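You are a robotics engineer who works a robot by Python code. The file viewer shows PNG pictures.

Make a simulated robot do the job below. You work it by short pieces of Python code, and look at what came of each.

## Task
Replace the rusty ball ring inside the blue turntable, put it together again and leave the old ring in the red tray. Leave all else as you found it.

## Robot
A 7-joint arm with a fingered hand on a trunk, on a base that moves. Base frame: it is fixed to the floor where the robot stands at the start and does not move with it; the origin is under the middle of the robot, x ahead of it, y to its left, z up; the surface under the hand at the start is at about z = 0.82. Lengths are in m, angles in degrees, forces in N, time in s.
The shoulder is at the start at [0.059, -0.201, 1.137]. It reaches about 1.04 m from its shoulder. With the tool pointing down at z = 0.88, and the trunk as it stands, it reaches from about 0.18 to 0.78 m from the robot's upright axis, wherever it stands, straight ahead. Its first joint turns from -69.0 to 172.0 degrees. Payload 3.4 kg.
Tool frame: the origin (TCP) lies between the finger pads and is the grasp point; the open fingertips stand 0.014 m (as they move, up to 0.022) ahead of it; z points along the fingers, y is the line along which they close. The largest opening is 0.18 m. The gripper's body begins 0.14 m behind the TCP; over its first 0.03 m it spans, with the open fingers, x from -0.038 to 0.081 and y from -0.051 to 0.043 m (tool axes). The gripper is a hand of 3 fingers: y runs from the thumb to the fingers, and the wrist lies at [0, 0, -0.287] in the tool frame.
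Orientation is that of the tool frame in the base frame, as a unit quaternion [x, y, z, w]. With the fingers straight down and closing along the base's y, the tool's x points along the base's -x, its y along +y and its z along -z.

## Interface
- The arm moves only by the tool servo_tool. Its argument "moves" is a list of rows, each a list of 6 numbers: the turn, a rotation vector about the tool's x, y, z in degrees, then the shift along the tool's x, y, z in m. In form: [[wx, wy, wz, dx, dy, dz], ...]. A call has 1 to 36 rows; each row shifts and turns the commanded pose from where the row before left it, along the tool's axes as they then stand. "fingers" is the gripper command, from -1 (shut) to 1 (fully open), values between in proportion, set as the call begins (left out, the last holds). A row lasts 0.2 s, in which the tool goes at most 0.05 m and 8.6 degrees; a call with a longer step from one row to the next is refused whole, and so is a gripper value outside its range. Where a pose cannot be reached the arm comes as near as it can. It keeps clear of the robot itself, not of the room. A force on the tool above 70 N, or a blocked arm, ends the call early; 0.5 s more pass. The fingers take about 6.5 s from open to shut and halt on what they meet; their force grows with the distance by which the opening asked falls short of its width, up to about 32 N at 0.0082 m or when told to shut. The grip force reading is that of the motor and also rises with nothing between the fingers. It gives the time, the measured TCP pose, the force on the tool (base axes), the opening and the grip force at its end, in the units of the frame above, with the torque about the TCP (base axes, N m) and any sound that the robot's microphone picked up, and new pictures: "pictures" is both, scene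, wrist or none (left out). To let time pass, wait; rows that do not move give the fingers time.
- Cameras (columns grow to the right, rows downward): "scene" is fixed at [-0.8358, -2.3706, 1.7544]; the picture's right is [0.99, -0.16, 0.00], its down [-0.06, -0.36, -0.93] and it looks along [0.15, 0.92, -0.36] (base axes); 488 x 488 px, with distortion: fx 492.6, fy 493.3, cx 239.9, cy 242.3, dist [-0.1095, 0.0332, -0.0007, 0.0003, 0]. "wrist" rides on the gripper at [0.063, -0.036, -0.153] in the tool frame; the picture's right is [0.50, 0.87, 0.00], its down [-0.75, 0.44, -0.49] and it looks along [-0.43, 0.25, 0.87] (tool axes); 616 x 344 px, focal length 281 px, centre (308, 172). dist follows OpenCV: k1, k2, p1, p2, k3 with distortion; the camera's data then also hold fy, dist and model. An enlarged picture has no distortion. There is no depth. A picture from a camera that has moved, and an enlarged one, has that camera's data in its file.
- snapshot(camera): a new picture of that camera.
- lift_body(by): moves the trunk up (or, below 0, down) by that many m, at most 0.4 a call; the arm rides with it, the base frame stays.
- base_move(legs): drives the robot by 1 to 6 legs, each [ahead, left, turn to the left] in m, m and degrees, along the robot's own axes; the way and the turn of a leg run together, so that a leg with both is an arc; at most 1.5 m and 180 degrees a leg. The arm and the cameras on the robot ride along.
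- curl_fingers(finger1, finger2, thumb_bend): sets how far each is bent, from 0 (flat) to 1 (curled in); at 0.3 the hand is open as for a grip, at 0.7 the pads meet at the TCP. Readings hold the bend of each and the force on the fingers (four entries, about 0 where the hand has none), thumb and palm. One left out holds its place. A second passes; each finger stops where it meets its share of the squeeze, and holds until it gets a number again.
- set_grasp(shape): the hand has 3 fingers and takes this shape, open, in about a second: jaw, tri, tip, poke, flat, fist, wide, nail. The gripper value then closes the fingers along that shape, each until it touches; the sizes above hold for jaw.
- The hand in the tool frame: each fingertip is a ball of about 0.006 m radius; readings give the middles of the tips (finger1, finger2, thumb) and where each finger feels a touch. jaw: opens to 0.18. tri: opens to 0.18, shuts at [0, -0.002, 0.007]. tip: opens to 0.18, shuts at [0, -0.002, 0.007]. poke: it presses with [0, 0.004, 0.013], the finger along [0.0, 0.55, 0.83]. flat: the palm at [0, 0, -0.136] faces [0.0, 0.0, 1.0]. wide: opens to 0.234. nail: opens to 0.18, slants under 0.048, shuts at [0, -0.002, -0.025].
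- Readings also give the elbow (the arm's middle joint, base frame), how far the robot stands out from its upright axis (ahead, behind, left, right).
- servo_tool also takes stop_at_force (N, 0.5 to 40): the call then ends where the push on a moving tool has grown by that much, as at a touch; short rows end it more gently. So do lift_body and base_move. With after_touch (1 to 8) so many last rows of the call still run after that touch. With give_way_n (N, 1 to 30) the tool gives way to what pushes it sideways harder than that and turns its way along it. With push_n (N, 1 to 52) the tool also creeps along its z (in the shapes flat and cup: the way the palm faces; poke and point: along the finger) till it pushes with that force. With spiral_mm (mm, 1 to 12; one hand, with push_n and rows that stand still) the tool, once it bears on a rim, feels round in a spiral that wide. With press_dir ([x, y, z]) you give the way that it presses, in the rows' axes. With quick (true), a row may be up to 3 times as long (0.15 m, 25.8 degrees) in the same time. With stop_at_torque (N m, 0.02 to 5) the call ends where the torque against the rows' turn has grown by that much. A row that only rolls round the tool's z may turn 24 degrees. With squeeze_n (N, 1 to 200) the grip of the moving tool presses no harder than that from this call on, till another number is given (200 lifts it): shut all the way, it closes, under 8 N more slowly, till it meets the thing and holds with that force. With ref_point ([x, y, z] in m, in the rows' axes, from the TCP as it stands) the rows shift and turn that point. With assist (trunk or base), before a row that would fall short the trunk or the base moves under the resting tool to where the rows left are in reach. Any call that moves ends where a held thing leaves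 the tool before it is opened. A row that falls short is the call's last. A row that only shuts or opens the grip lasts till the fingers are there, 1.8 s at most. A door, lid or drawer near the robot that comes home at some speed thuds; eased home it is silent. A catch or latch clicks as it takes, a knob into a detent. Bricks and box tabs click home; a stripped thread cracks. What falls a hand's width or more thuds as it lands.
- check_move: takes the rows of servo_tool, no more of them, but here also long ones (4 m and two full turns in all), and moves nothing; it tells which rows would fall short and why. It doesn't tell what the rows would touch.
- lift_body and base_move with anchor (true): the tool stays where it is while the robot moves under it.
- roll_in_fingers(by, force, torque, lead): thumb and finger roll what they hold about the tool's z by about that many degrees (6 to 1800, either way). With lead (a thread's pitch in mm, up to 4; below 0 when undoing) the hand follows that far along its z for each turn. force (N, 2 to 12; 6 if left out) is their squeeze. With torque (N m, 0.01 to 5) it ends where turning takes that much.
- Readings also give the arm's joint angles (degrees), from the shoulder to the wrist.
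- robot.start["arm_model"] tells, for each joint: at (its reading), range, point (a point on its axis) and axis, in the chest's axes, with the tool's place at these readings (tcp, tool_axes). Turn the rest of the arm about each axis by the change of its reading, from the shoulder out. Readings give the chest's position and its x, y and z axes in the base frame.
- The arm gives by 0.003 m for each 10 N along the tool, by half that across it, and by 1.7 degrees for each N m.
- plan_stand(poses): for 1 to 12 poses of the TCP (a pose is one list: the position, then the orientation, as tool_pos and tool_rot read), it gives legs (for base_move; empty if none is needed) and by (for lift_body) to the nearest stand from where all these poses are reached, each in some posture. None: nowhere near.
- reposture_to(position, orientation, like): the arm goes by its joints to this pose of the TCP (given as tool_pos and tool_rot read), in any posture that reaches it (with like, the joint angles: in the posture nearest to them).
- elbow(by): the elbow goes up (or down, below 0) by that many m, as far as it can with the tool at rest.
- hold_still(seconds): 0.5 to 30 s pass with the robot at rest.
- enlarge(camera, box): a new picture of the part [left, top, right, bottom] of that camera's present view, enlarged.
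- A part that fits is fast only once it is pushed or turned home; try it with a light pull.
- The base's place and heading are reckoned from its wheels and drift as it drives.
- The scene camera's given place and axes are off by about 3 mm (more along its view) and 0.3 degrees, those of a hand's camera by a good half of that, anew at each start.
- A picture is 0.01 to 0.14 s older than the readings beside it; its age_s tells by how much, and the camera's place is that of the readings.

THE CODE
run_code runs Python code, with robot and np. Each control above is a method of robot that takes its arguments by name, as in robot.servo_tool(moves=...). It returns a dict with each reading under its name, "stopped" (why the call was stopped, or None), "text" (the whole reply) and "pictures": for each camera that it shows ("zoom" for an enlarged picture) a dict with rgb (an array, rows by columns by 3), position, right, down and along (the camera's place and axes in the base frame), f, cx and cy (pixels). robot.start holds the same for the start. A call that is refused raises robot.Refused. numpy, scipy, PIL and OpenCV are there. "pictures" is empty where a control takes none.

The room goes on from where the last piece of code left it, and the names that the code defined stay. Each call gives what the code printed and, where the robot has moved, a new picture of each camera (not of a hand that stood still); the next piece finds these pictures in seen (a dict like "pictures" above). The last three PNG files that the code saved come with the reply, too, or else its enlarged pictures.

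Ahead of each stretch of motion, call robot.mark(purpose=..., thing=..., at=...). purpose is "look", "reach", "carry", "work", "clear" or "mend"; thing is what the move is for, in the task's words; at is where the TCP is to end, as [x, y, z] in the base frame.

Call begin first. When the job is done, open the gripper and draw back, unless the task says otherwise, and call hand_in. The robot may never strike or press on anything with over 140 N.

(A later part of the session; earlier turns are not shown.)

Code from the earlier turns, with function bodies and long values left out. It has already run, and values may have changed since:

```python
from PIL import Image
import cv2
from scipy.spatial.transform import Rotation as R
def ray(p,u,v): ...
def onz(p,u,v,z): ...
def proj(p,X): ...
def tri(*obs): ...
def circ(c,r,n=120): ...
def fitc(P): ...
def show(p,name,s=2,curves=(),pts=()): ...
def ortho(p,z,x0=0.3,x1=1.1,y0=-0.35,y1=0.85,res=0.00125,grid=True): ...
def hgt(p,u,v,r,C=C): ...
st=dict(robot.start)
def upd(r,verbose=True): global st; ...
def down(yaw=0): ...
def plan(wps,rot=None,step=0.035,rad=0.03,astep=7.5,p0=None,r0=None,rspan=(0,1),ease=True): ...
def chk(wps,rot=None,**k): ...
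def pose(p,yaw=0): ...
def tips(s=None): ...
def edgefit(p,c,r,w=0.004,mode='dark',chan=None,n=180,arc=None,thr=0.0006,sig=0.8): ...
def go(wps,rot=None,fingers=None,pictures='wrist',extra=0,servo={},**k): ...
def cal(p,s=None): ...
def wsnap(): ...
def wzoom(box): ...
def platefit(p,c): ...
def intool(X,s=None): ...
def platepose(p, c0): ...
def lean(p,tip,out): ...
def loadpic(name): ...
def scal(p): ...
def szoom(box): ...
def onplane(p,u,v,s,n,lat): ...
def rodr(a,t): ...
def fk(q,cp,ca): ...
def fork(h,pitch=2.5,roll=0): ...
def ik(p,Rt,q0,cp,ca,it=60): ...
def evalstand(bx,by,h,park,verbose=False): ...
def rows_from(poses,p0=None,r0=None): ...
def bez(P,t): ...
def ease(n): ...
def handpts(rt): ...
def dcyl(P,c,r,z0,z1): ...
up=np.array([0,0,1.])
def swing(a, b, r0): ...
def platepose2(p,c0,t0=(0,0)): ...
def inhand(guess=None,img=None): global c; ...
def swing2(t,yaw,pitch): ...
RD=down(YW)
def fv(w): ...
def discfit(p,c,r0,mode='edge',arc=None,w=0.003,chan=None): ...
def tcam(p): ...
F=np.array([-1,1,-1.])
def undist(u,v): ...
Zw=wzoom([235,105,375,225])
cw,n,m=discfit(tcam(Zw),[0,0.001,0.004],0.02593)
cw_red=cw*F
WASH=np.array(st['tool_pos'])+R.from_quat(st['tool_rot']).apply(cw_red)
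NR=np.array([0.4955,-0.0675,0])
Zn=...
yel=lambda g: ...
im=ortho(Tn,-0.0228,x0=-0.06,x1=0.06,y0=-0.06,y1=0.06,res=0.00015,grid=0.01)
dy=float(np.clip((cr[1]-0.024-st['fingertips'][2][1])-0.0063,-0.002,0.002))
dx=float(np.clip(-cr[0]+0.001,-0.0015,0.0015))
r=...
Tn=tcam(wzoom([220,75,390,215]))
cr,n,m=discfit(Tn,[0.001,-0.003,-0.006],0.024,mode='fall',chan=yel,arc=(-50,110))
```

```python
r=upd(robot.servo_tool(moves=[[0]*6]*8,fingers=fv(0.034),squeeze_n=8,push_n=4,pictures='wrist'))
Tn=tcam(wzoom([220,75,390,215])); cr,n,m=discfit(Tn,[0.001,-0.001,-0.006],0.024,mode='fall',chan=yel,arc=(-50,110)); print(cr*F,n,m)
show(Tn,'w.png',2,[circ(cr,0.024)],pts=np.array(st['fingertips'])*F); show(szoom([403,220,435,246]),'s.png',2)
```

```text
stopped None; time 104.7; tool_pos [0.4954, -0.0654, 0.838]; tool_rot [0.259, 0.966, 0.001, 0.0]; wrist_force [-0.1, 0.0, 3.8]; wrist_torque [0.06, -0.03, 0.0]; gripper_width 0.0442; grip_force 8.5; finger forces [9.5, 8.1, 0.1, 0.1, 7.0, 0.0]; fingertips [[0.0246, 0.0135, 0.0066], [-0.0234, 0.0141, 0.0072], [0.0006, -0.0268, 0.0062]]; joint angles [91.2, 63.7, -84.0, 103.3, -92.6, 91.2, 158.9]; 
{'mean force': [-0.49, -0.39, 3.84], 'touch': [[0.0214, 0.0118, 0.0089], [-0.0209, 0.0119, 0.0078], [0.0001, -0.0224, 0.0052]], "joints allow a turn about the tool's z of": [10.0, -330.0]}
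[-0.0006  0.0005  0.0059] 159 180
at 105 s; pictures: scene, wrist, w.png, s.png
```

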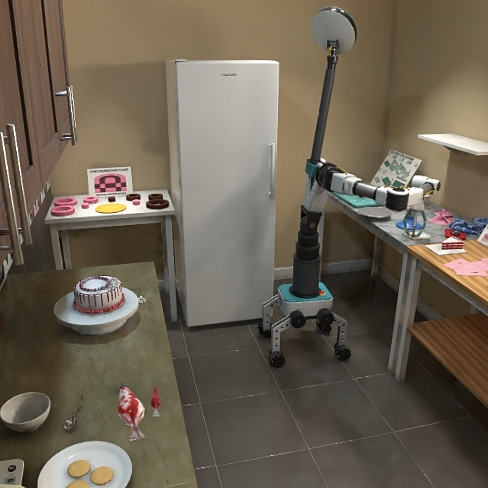

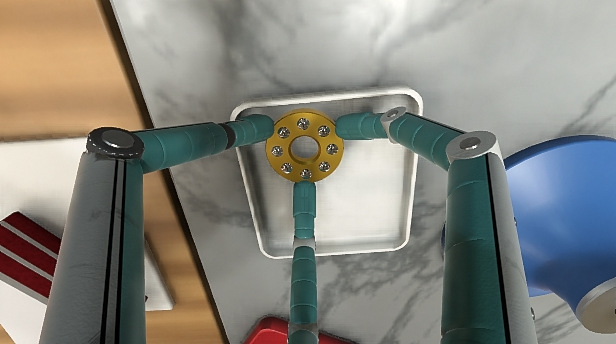

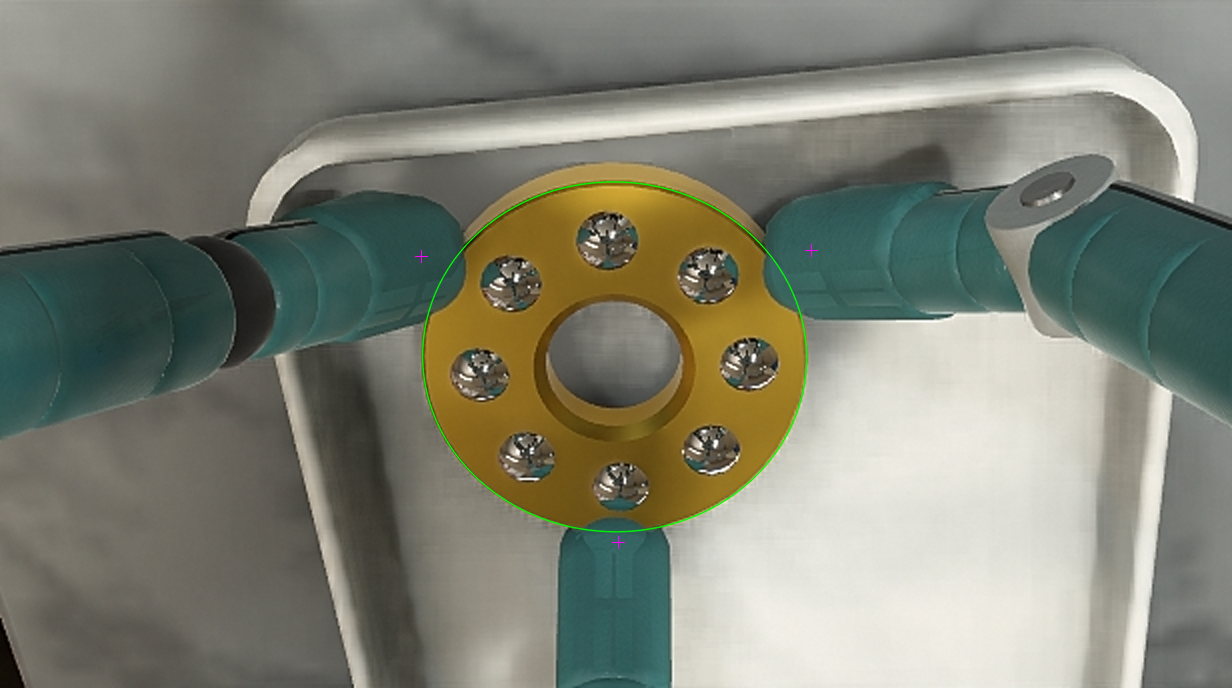

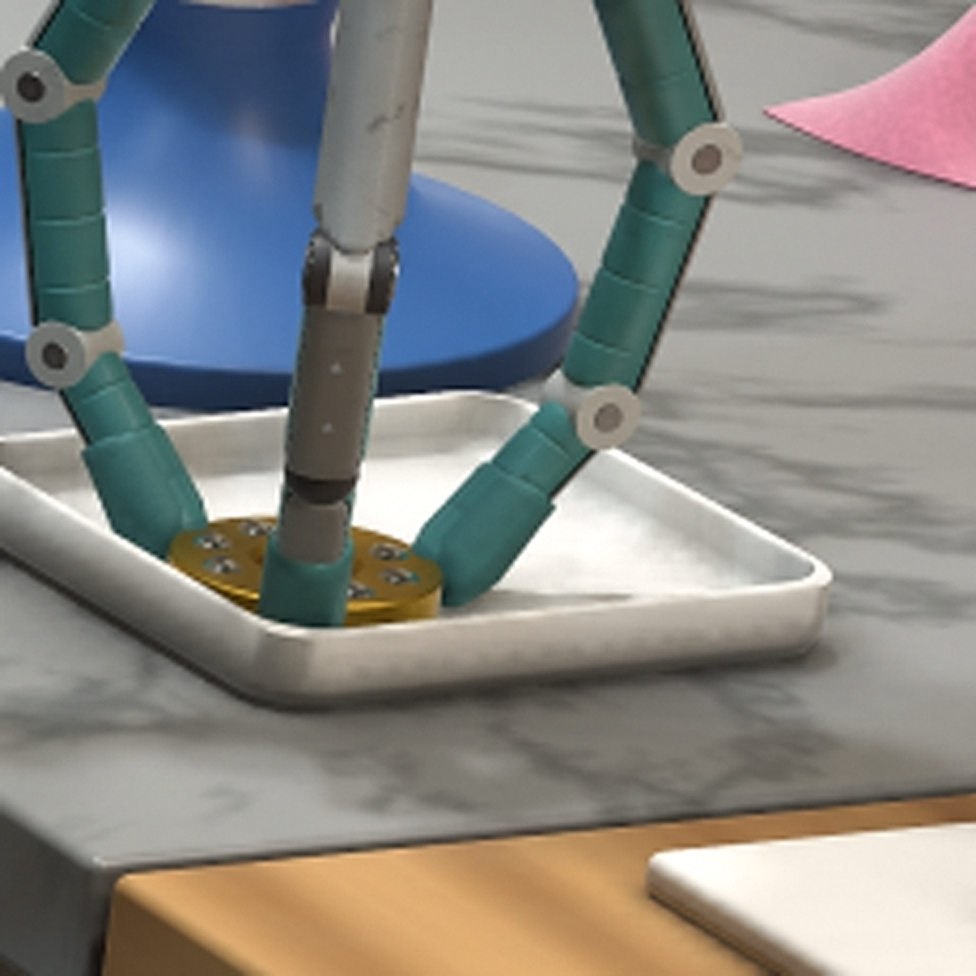

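```python
def ringinhand(img=None,g=(0.0006,0.0005,-0.006)):
    Tn=tcam(wzoom([220,75,390,215])); cr,n,m=discfit(Tn,g,0.024,mode='fall',chan=yel,arc=(-50,110)); hh=edgefit(Tn,cr,0.0102,w=0.002,mode='rise',arc=(-60,120),thr=0.0002)
    print('ring in tool',cr*F,n,m,'hole',hh)
    if img: show(Tn,img,2,[circ(cr,0.024)])
    return cr*F,Tn
robot.mark(purpose='carry',thing='new ball ring',at=[0.5666,0.118,0.906])
r=upd(robot.servo_tool(moves=[[0,0,0,0,0,-d] for d in (0.003,0.005,0.006,0.004)],pictures='wrist'))
cr,Tn=ringinhand('w.png')
show(szoom([403,216,435,246]),'s.png',2)
```

```text
stopped None; time 105.9; tool_pos [0.4947, -0.0657, 0.8537]; tool_rot [0.259, 0.966, 0.001, 0.001]; wrist_force [-0.2, 0.2, -1.1]; wrist_torque [-0.02, 0.0, 0.0]; gripper_width 0.0439; grip_force 7.8; finger forces [6.9, 6.7, 0.0, 0.0, 6.2, 0.0]; fingertips [[0.0221, 0.015, 0.0071], [-0.0234, 0.0141, 0.0072], [0.0006, -0.0268, 0.0062]]; joint angles [92.4, 63.8, -83.1, 103.4, -91.8, 93.0, 159.0]; 
{'touch': [[0.0195, 0.0125, 0.0067], [-0.0201, 0.0114, 0.0077], [0.0004, -0.0226, 0.0056]], "joints allow a turn about the tool's z of": [10.0, -330.0]}
ring in tool [-0.0004  0.0007  0.0058] 158 180 hole (array([0.0007, 0.001 ]), 0.01012, 149, 180)
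at 106 s; pictures: scene, wrist, w.png, s.png
```

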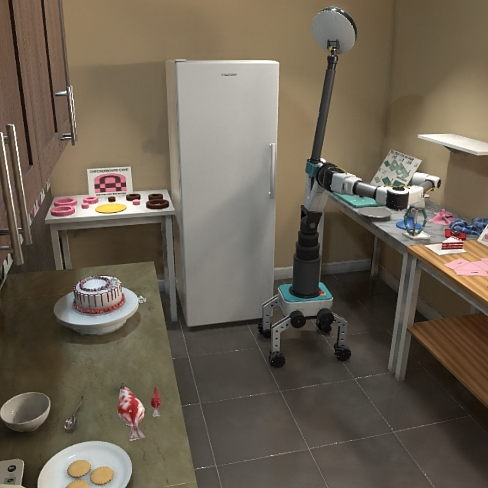

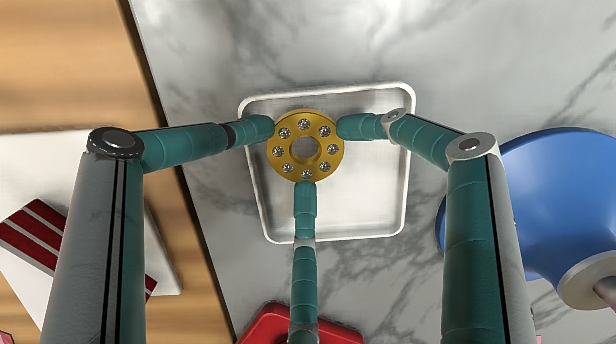

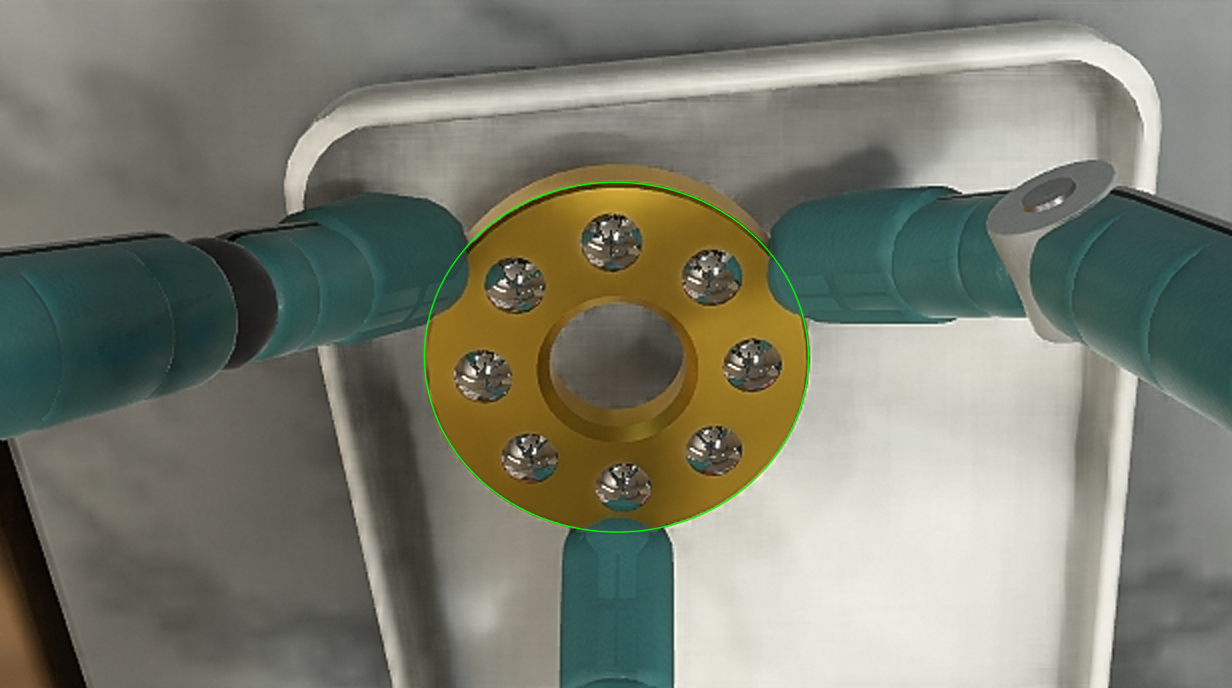

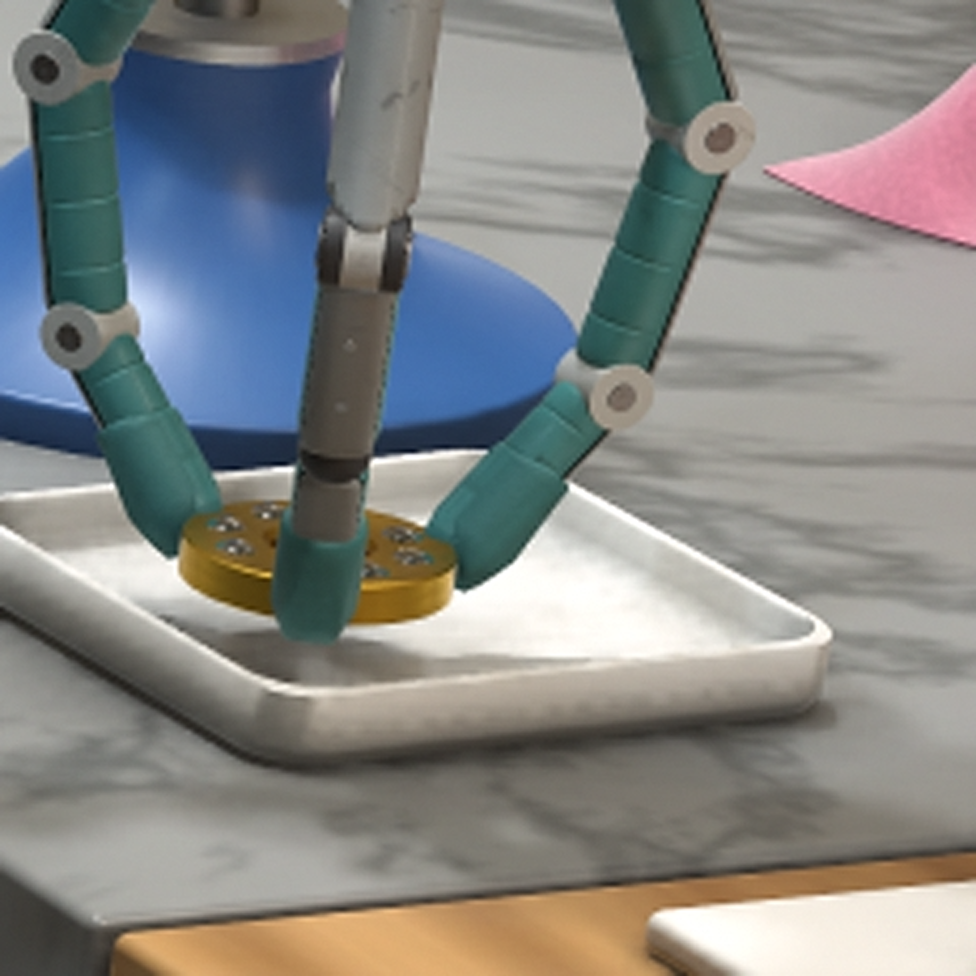

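```python
p=np.array(st['tool_pos']); PIN=np.array([0.5666,0.118,0]); off=RD.apply([cr[0],cr[1],0])
r=go([p+[0.01,0.03,0.085],PIN-off+[-0.015,-0.04,0.965],PIN-off+up*0.955],RD,step=0.022,rad=0.05)
cr,Tn=ringinhand()
blu=lambda g:g[...,2]-g[...,0]
def pinintool(Tn,img=None,extra=()):
    g=intool(PIN+up*0.828)*F; Tw=tcam(wzoom([200,0,410,170]))
    cf,n,m=discfit(Tw,g,0.0749,mode='fall',chan=blu,w=0.005); 
    cs,n2,m2=discfit(Tn,intool(PIN+up*0.890)*F,0.025,mode='rise',chan=blu,arc=(130,290),w=0.004)
    upv=R.from_quat(st['tool_rot']).inv().apply(up)*F
    top=cf+upv*0.106; print('foot',cf*F,n,m,'seat',cs*F,n2,m2,'pin top by foot',top*F,'by seat',(cs+upv*0.044)*F,'by pose',intool(PIN+up*0.934))
    if img: show(Tn,img,2,[circ(top,0.0055),circ(cs,0.025)]+list(extra))
    return top*F
pt=pinintool(Tn,'w.png')
Zh=tcam(wzoom([280,128,330,168])); show(Zh,'w2.png',2,[circ(pt*F,0.0055)])
show(szoom([396,194,422,220]),'s.png',2)
```

```text
stopped None; time 109.2; tool_pos [0.5673, 0.1184, 0.9569]; tool_rot [0.259, 0.966, 0.001, 0.0]; wrist_force [0.3, 0.4, -1.1]; wrist_torque [0.0, -0.01, -0.01]; gripper_width 0.0427; grip_force 8.3; finger forces [6.9, 6.7, 0.0, 0.0, 5.8, 0.0]; fingertips [[0.0246, 0.0138, 0.0067], [-0.0234, 0.0141, 0.0072], [0.0002, -0.027, 0.0067]]; joint angles [101.5, 34.2, -80.5, 85.8, -87.5, 102.2, 171.7]; 
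{'touch': [[0.0203, 0.0126, 0.0073], [-0.0198, 0.0117, 0.0066], [-0.0007, -0.0233, 0.0075]], "joints allow a turn about the tool's z of": [0.0, -340.0]}
ring in tool [-0.0002  0.0004  0.0057] 158 180 hole (array([-0.0004, -0.0008]), 0.0095, 116, 180)
foot [ 0.0002 -0.0015  0.1289] 122 180 seat [ 0.0008 -0.0018  0.0667] 180 180 pin top by foot [ 0.0003 -0.0013  0.0229] by seat [ 0.0008 -0.0017  0.0227] by pose [ 0.0004 -0.0007  0.0229]
at 109 s; pictures: scene, wrist, w.png, w2.png, s.png
```

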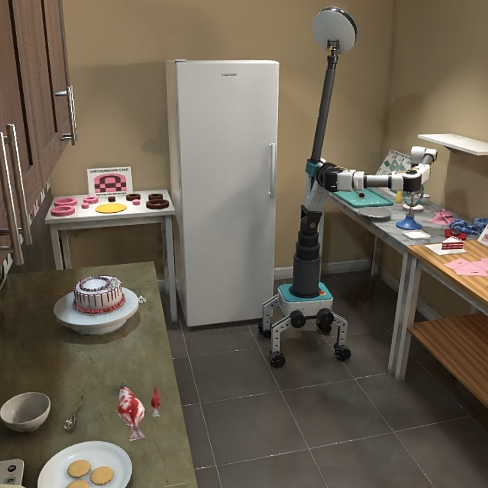

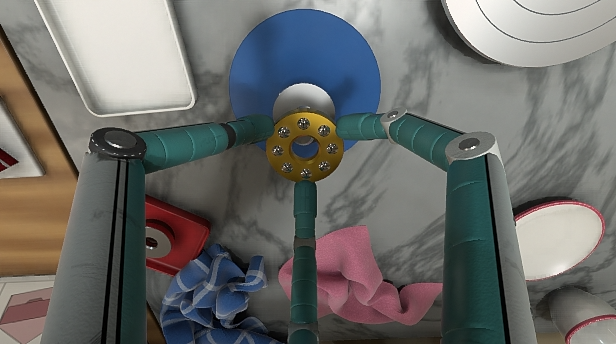

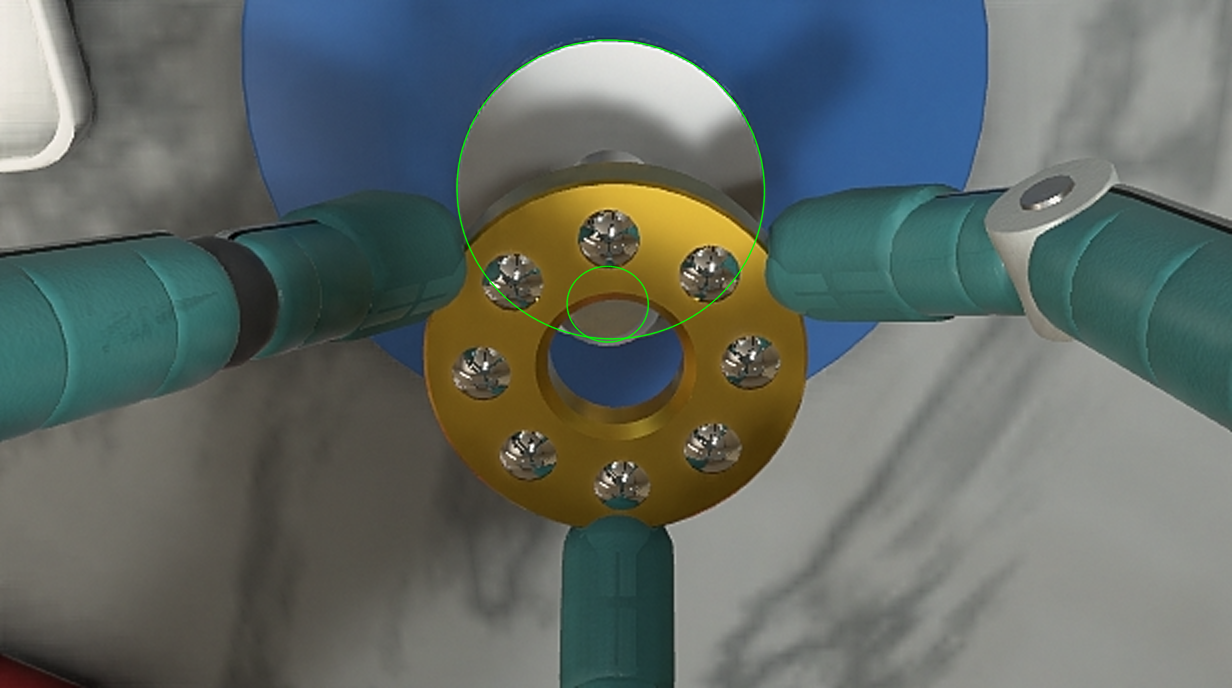

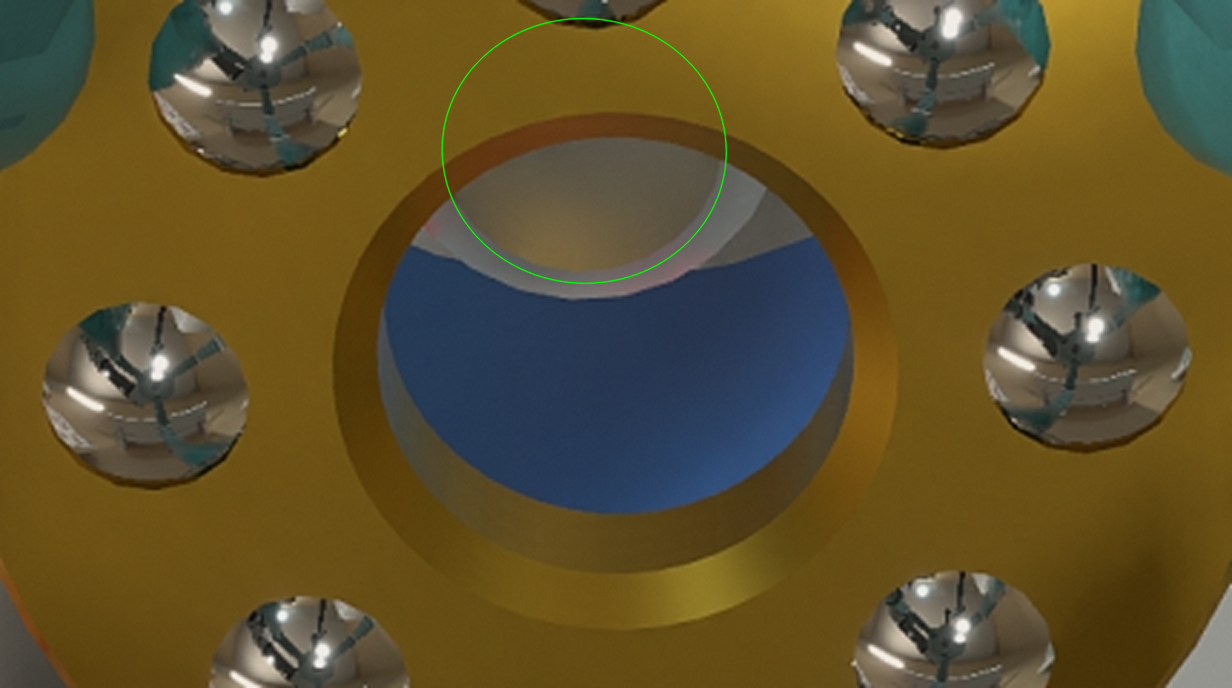

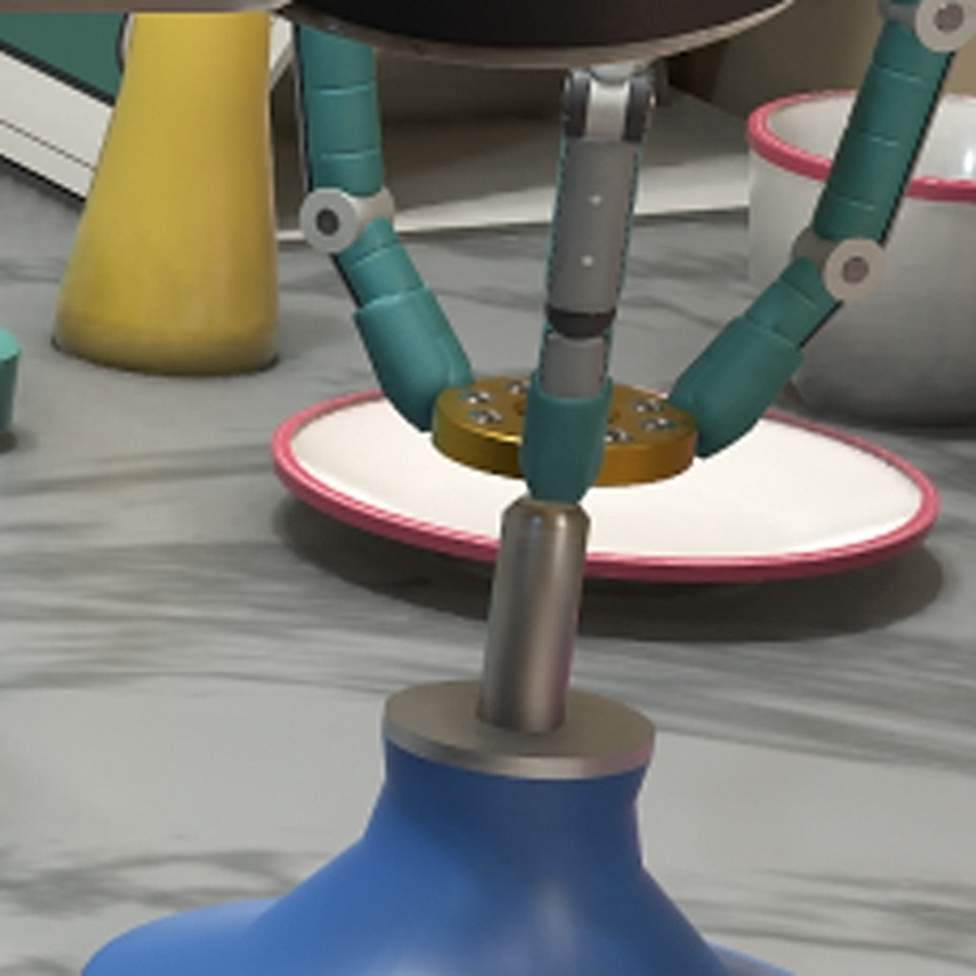

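```python
r=upd(robot.servo_tool(moves=[[0,0,0,0.001,-0.0019,0.003]]+[[0,0,0,0,0,0.003]]*4+[[0,0,0,0,0,0.004]]*8+[[0,0,0,0,0,0.002]]*4,stop_at_force=4,pictures='wrist'))
cr,Tn=ringinhand('w.png')
show(szoom([398,200,420,222]),'s.png',2)
```

```text
stopped stopped in row 17: the force on the tool changed by as much as was asked; the commanded pose now lies on the row's line, as far along as the tool got; time 113.4; tool_pos [0.565, 0.1158, 0.9041]; tool_rot [0.259, 0.966, 0.001, 0.0]; wrist_force [0.3, -1.2, 1.6]; wrist_torque [-0.02, -0.02, 0.02]; gripper_width 0.0424; grip_force 8.1; finger forces [7.2, 7.4, 0.0, 0.0, 6.3, 0.1]; fingertips [[0.0231, 0.0151, 0.0072], [-0.0234, 0.0141, 0.0072], [0.0002, -0.027, 0.0067]]; joint angles [97.2, 35.5, -81.9, 88.0, -90.5, 98.1, 172.0]; 
{'touch': [[0.0199, 0.0127, 0.007], [-0.0198, 0.0119, 0.0067], [0.0001, -0.0228, 0.0068]], "joints allow a turn about the tool's z of": [0.0, -340.0], 'stopped in row 17': "the force on the tool changed by as much as was asked; the commanded pose now lies on the row's line, as far along as the tool got"}
ring in tool [-0.0005  0.0006  0.0055] 137 180 hole (array([0.0001, 0.0004]), 0.01021, 78, 180)
at 113 s; pictures: scene, wrist, w.png, s.png
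```

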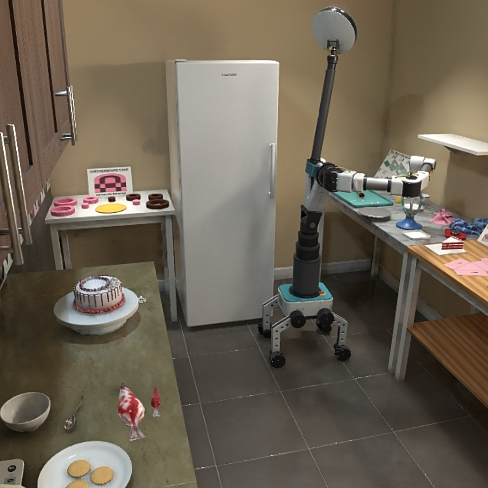

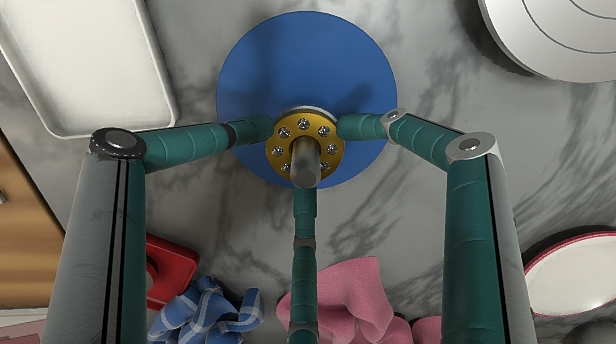

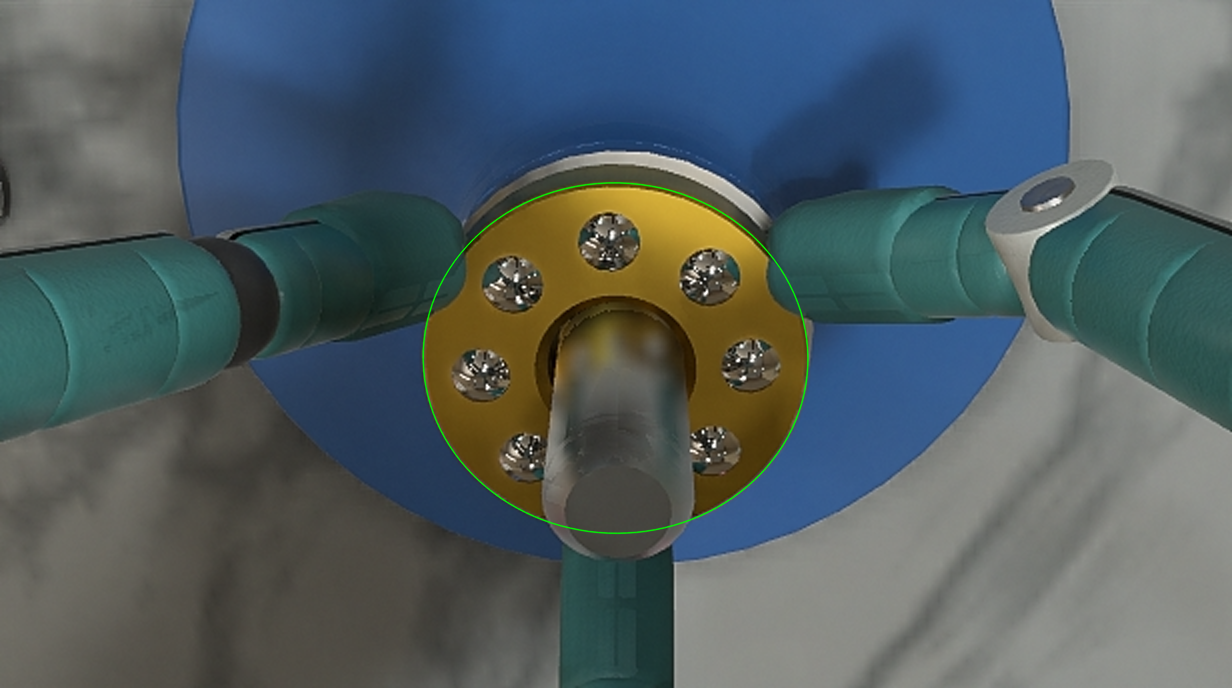

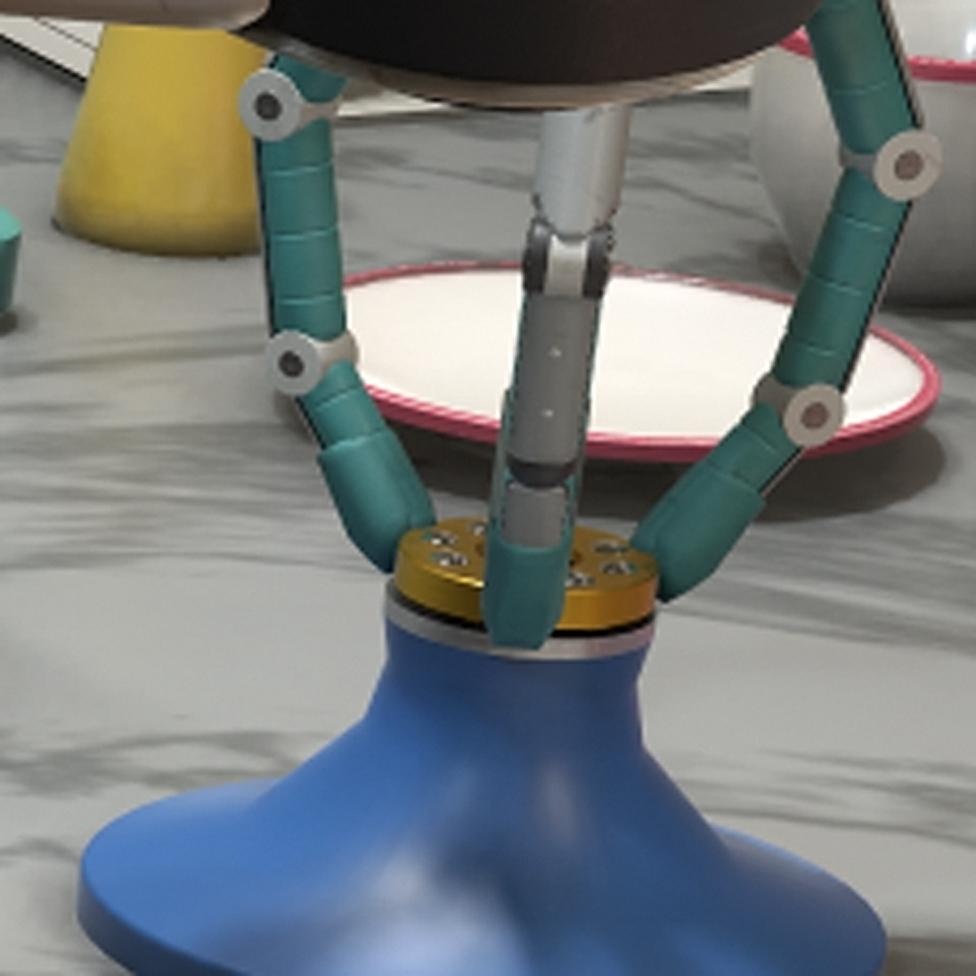

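```python
robot.mark(purpose='clear',thing='new ball ring',at=[0.565,0.116,0.957])
r=upd(robot.servo_tool(moves=[[0]*6],fingers=fv(0.068)))
if r['gripper_width']>0.06:
    p=np.array(st['tool_pos']); Wp=WASH*[1,1,0]
    robot.mark(purpose='reach',thing='steel washer of the turntable',at=[0.7457,-0.0769,0.845])
    r=go([p*[1,1,0]+up*0.965,[0.595,0.06,0.958],[0.635,0.0,0.882],Wp+up*0.875,Wp+up*0.846],RD,step=0.025,rad=0.022)
    Tw=tcam(wzoom([235,100,375,220])); cw,n,m=discfit(Tw,[0,0,-0.004],0.02593); print(cw*F,n,m)
    show(Tw,'w.png',2,[circ(cw,0.026)],pts=np.array(st['fingertips'])*F); show(szoom([395,190,475,260]),'s.png',2)
```

```text
stopped None; time 114.7; tool_pos [0.565, 0.116, 0.9036]; tool_rot [0.259, 0.966, 0.001, 0.0]; wrist_force [0.7, 0.2, -0.7]; wrist_torque [0.01, 0.01, 0.0]; gripper_width 0.0685; grip_force 0.0; finger forces [0.1, 0.0, 0.0, 0.0, 0.0, 0.0]; fingertips [[0.0352, 0.0197, 0.0069], [-0.0346, 0.0206, 0.0066], [0.0013, -0.0414, 0.0077]]; joint angles [97.1, 35.5, -81.9, 88.1, -90.6, 98.1, 172.1]; 
{'mean force': [-0.22, -0.12, 0.56], "joints allow a turn about the tool's z of": [0.0, -340.0]}
stopped None; time 118.8; tool_pos [0.7463, -0.0769, 0.8445]; tool_rot [0.259, 0.966, -0.003, -0.005]; wrist_force [0.4, -0.3, -0.4]; wrist_torque [0.0, 0.02, -0.04]; gripper_width 0.0685; grip_force 0.0; finger forces [0.0, 0.1, 0.0, 0.0, 0.1, 0.0]; fingertips [[0.0352, 0.0197, 0.0069], [-0.0346, 0.0206, 0.0066], [0.0013, -0.0414, 0.0077]]; joint angles [94.8, 28.6, -82.8, 34.5, -96.6, 92.1, 125.1]; 
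{"joints allow a turn about the tool's z of": [40.0, -290.0]}
[-0.0006 -0.0004  0.0017] 140 180
at 119 s; pictures: scene, wrist, w.png, s.png
```

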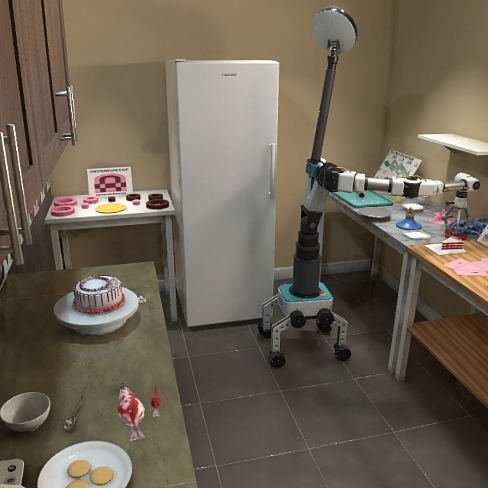

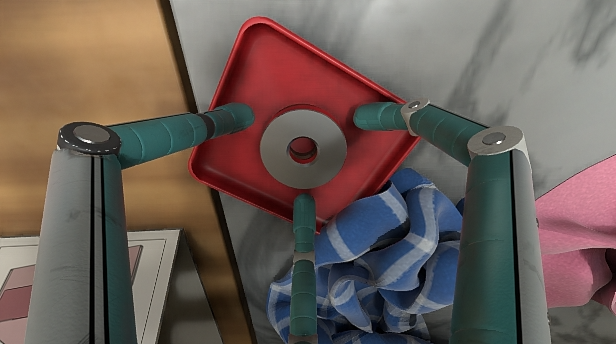

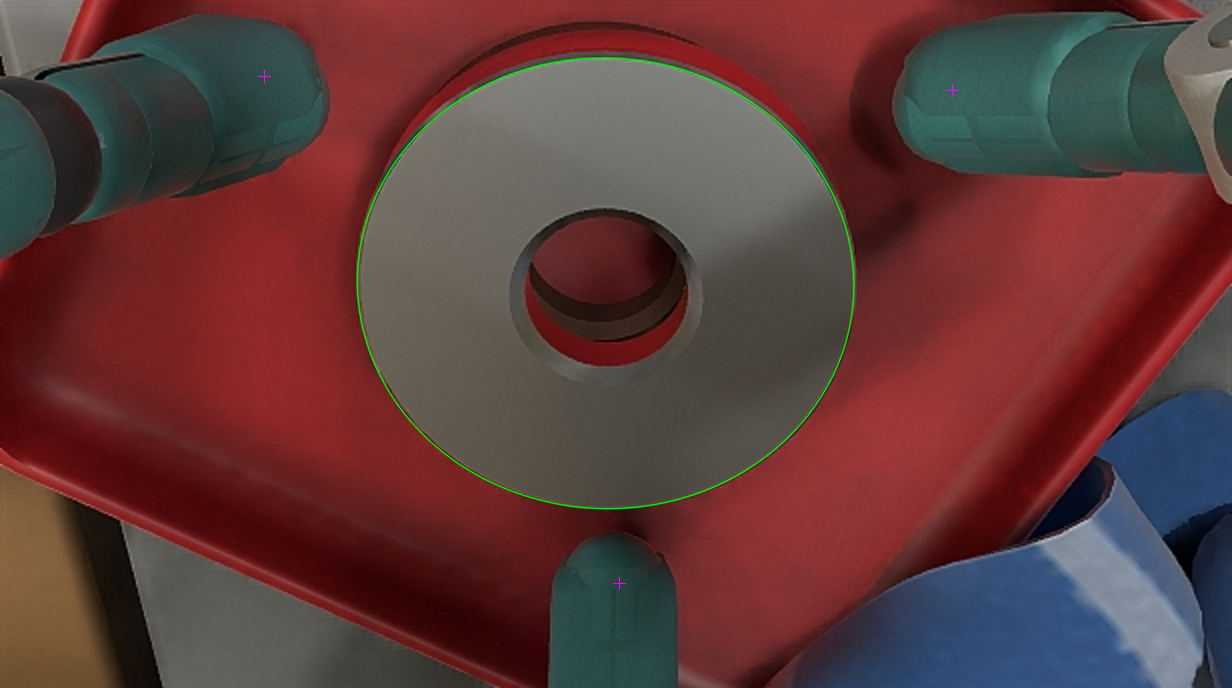

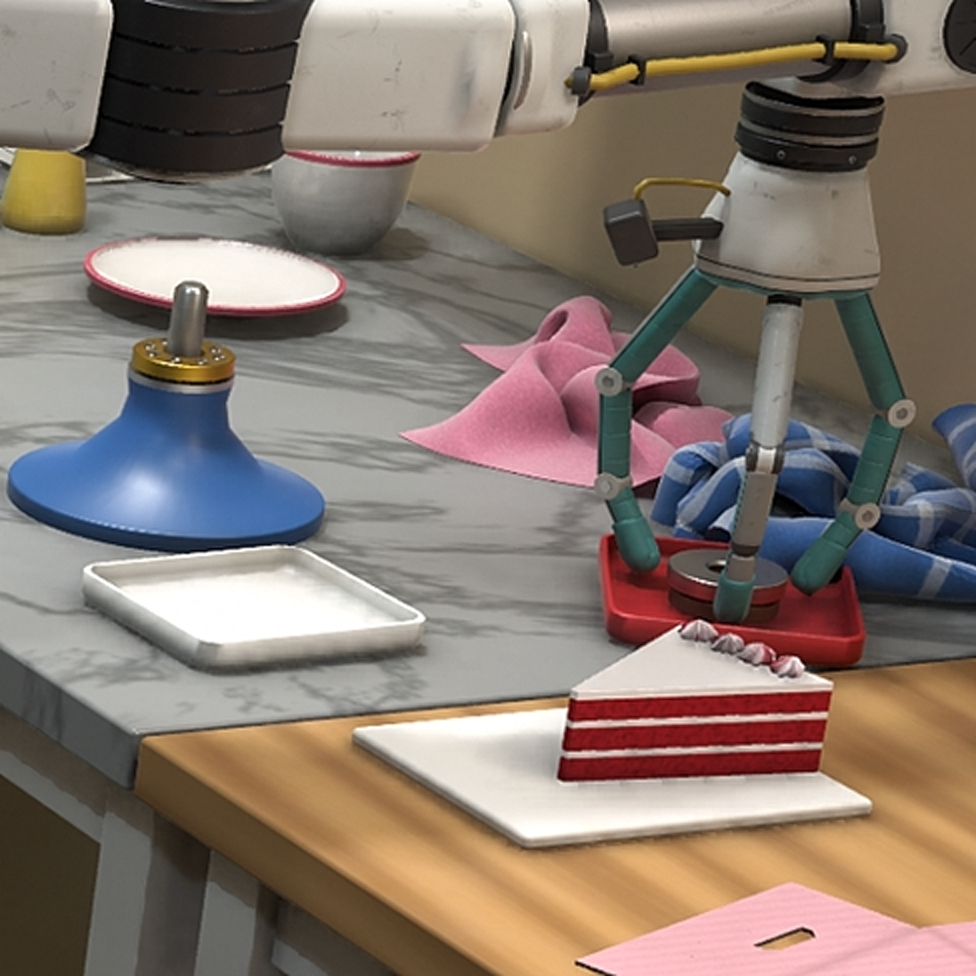

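```python
p=np.array(st['tool_pos'])
r=go([p+up*0.0018],RD,fingers=fv(0.04),extra=6,servo=dict(squeeze_n=10))
Tw=tcam(wzoom([235,100,375,220])); cw,n,m=discfit(Tw,[0,0,-0.0035],0.02593); print(cw*F,n,m)
if r['grip_force']>7 and 0.0015<-cw[2]<0.0055:
    robot.mark(purpose='carry',thing='steel washer of the turntable',at=[0.566,0.117,0.912])
    p=np.array(st['tool_pos']); r=go([p+up*0.028],RD,step=0.01)
    Tw=tcam(wzoom([235,100,375,220])); cw,n,m=discfit(Tw,[0,0,-0.0035],0.02593); print(cw*F,n,m)
show(Tw,'w.png',2,[circ(cw,0.026)]); show(szoom([438,212,472,247]),'s.png',2)
```

```text
stopped None; time 121.0; tool_pos [0.7447, -0.0768, 0.8476]; tool_rot [0.259, 0.966, 0.001, 0.001]; wrist_force [-0.6, 0.5, -0.4]; wrist_torque [0.0, 0.01, 0.02]; gripper_width 0.0488; grip_force 9.9; finger forces [8.3, 8.0, 0.0, 0.0, 8.3, 0.0]; fingertips [[0.0247, 0.0149, 0.0071], [-0.0252, 0.0136, 0.0055], [-0.0004, -0.0308, 0.0064]]; joint angles [94.9, 29.7, -82.6, 36.5, -96.5, 91.7, 126.1]; 
{'mean force': [0.1, 0.02, 0.04], 'touch': [[0.0214, 0.0118, 0.0065], [-0.0212, 0.0128, 0.0063], [-0.0001, -0.0258, 0.0071]], "joints allow a turn about the tool's z of": [40.0, -290.0]}
[-0.001   0.0002  0.0043] 133 180
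stopped None; time 122.4; tool_pos [0.7453, -0.0756, 0.8749]; tool_rot [0.259, 0.966, 0.001, 0.001]; wrist_force [-0.1, 0.1, -0.4]; wrist_torque [0.01, -0.02, 0.0]; gripper_width 0.0482; grip_force 9.4; finger forces [8.4, 8.3, 0.1, 0.0, 8.3, 0.0]; fingertips [[0.0247, 0.0149, 0.0071], [-0.0245, 0.0139, 0.0074], [-0.0004, -0.0308, 0.0064]]; joint angles [97.1, 29.8, -82.4, 36.6, -96.3, 94.0, 126.1]; 
{'touch': [[0.0221, 0.0125, 0.0065], [-0.021, 0.0129, 0.0071], [0.0, -0.0254, 0.0069]], "joints allow a turn about the tool's z of": [40.0, -290.0]}
[-0.0011  0.0002  0.0039] 117 180
at 122 s; pictures: scene, wrist, w.png, s.png
```

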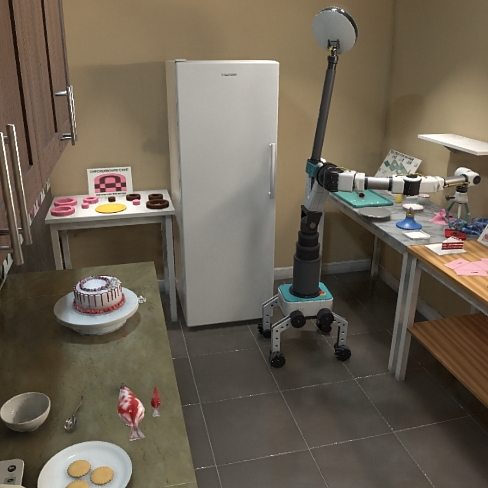

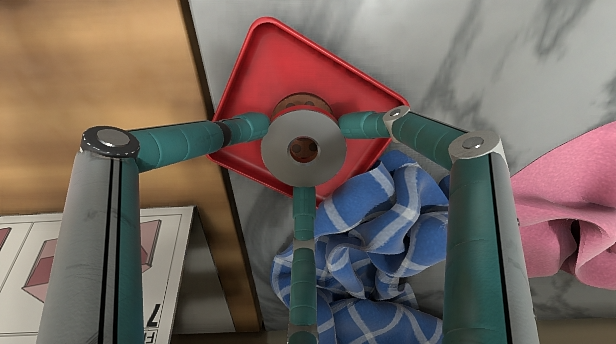

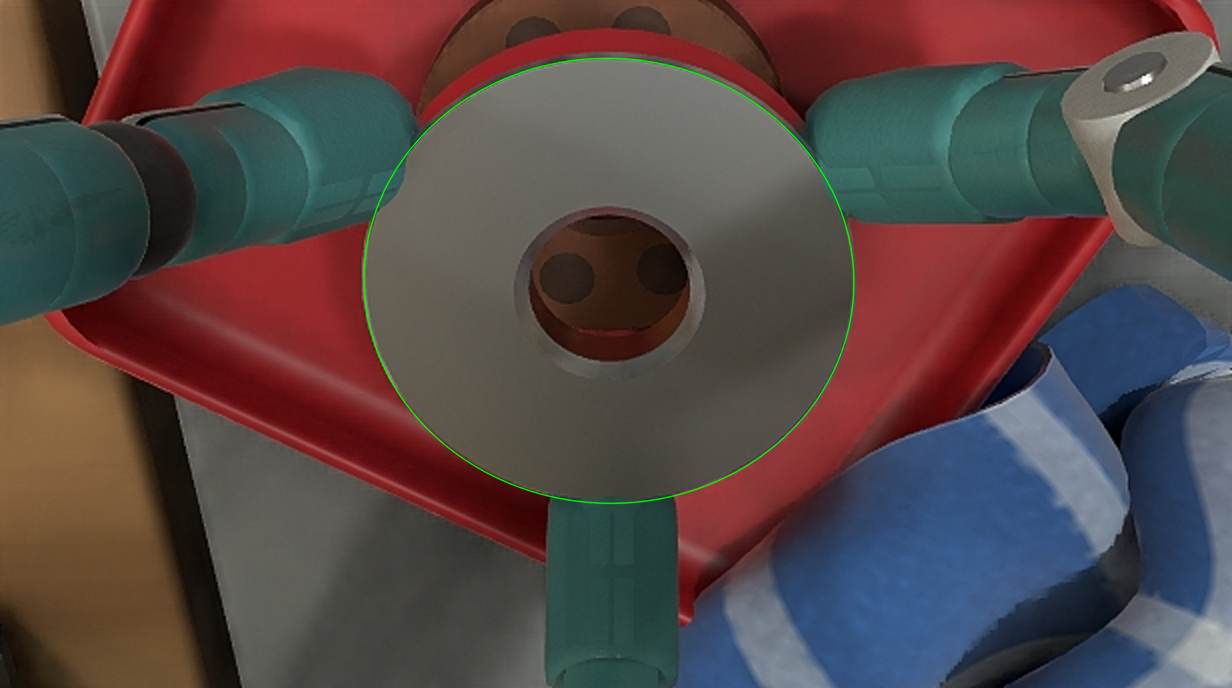

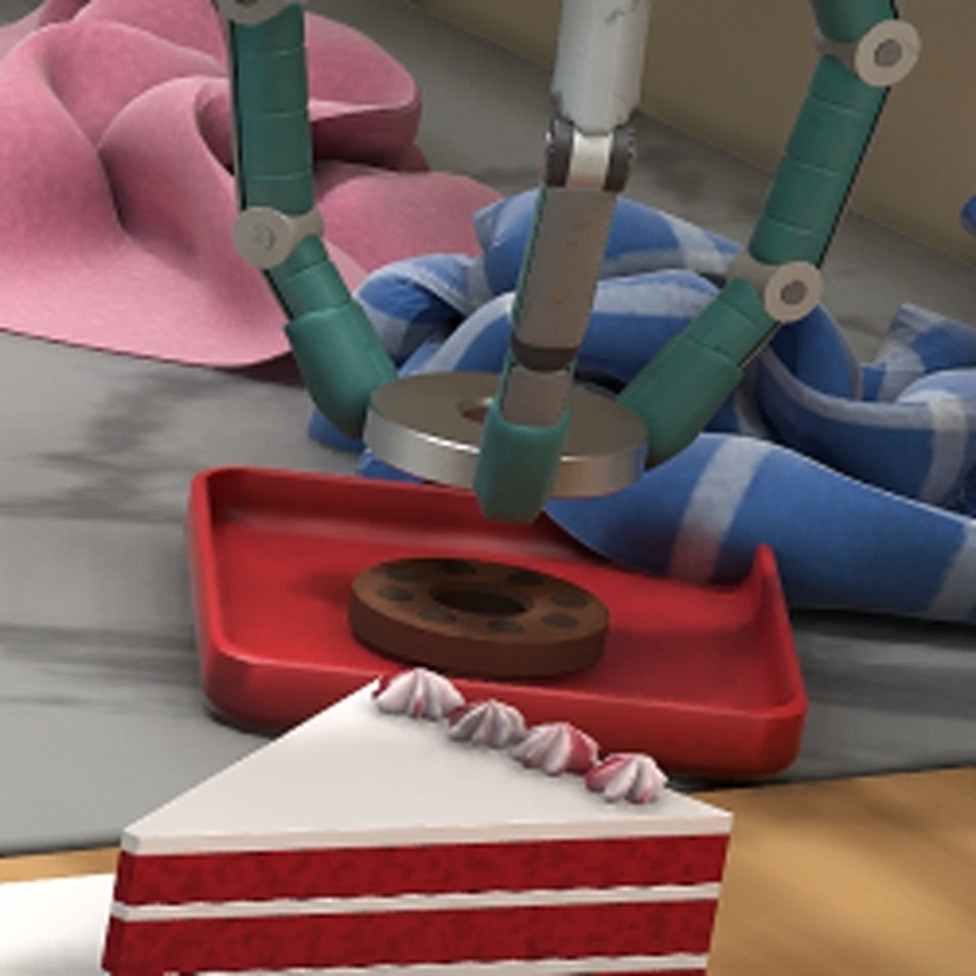

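```python
PIN=np.array([0.566,0.1173,0]); off=RD.apply([-0.0011,0.0002,0])
r=go([[0.635,-0.005,0.882],[0.59,0.06,0.962],PIN-off+up*0.96,PIN-off+up*0.952],RD,step=0.025,rad=0.03)
Tn=tcam(wzoom([220,75,390,215])); cw,n,m=discfit(Tn,[0.001,0,-0.0039],0.02593); print('washer',cw*F,n,m)
pt=pinintool(Tn,'w.png',[circ(cw,0.026)])
Zh=tcam(wzoom([280,128,330,168])); show(Zh,'w2.png',2,[circ(pt*F,0.0055),circ(cw,0.0102)])
show(szoom([396,194,422,220]),'s.png',2)
```

```text
stopped None; time 125.9; tool_pos [0.5652, 0.1188, 0.9532]; tool_rot [0.259, 0.966, 0.001, 0.0]; wrist_force [0.3, -0.2, -2.0]; wrist_torque [0.03, -0.01, 0.01]; gripper_width 0.0476; grip_force 9.8; finger forces [8.6, 8.4, 0.0, 0.0, 8.1, 0.1]; fingertips [[0.0247, 0.0149, 0.0071], [-0.0249, 0.0151, 0.0065], [0.0002, -0.0286, 0.0067]]; joint angles [100.4, 34.5, -79.5, 86.6, -88.3, 102.5, 172.0]; 
{'touch': [[0.0215, 0.0132, 0.0072], [-0.0211, 0.0133, 0.0066], [-0.0002, -0.0259, 0.0073]], "joints allow a turn about the tool's z of": [0.0, -340.0]}
washer [-0.001   0.0006  0.0044] 119 180
foot [-0.0011  0.0007  0.1255] 127 180 seat [-0.0036  0.0013  0.0607] 163 180 pin top by foot [-0.001   0.0009  0.0195] by seat [-0.0036  0.0013  0.0167] by pose [-0.0015 -0.0009  0.0192]
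at 126 s; pictures: scene, wrist, w.png, w2.png, s.png
```

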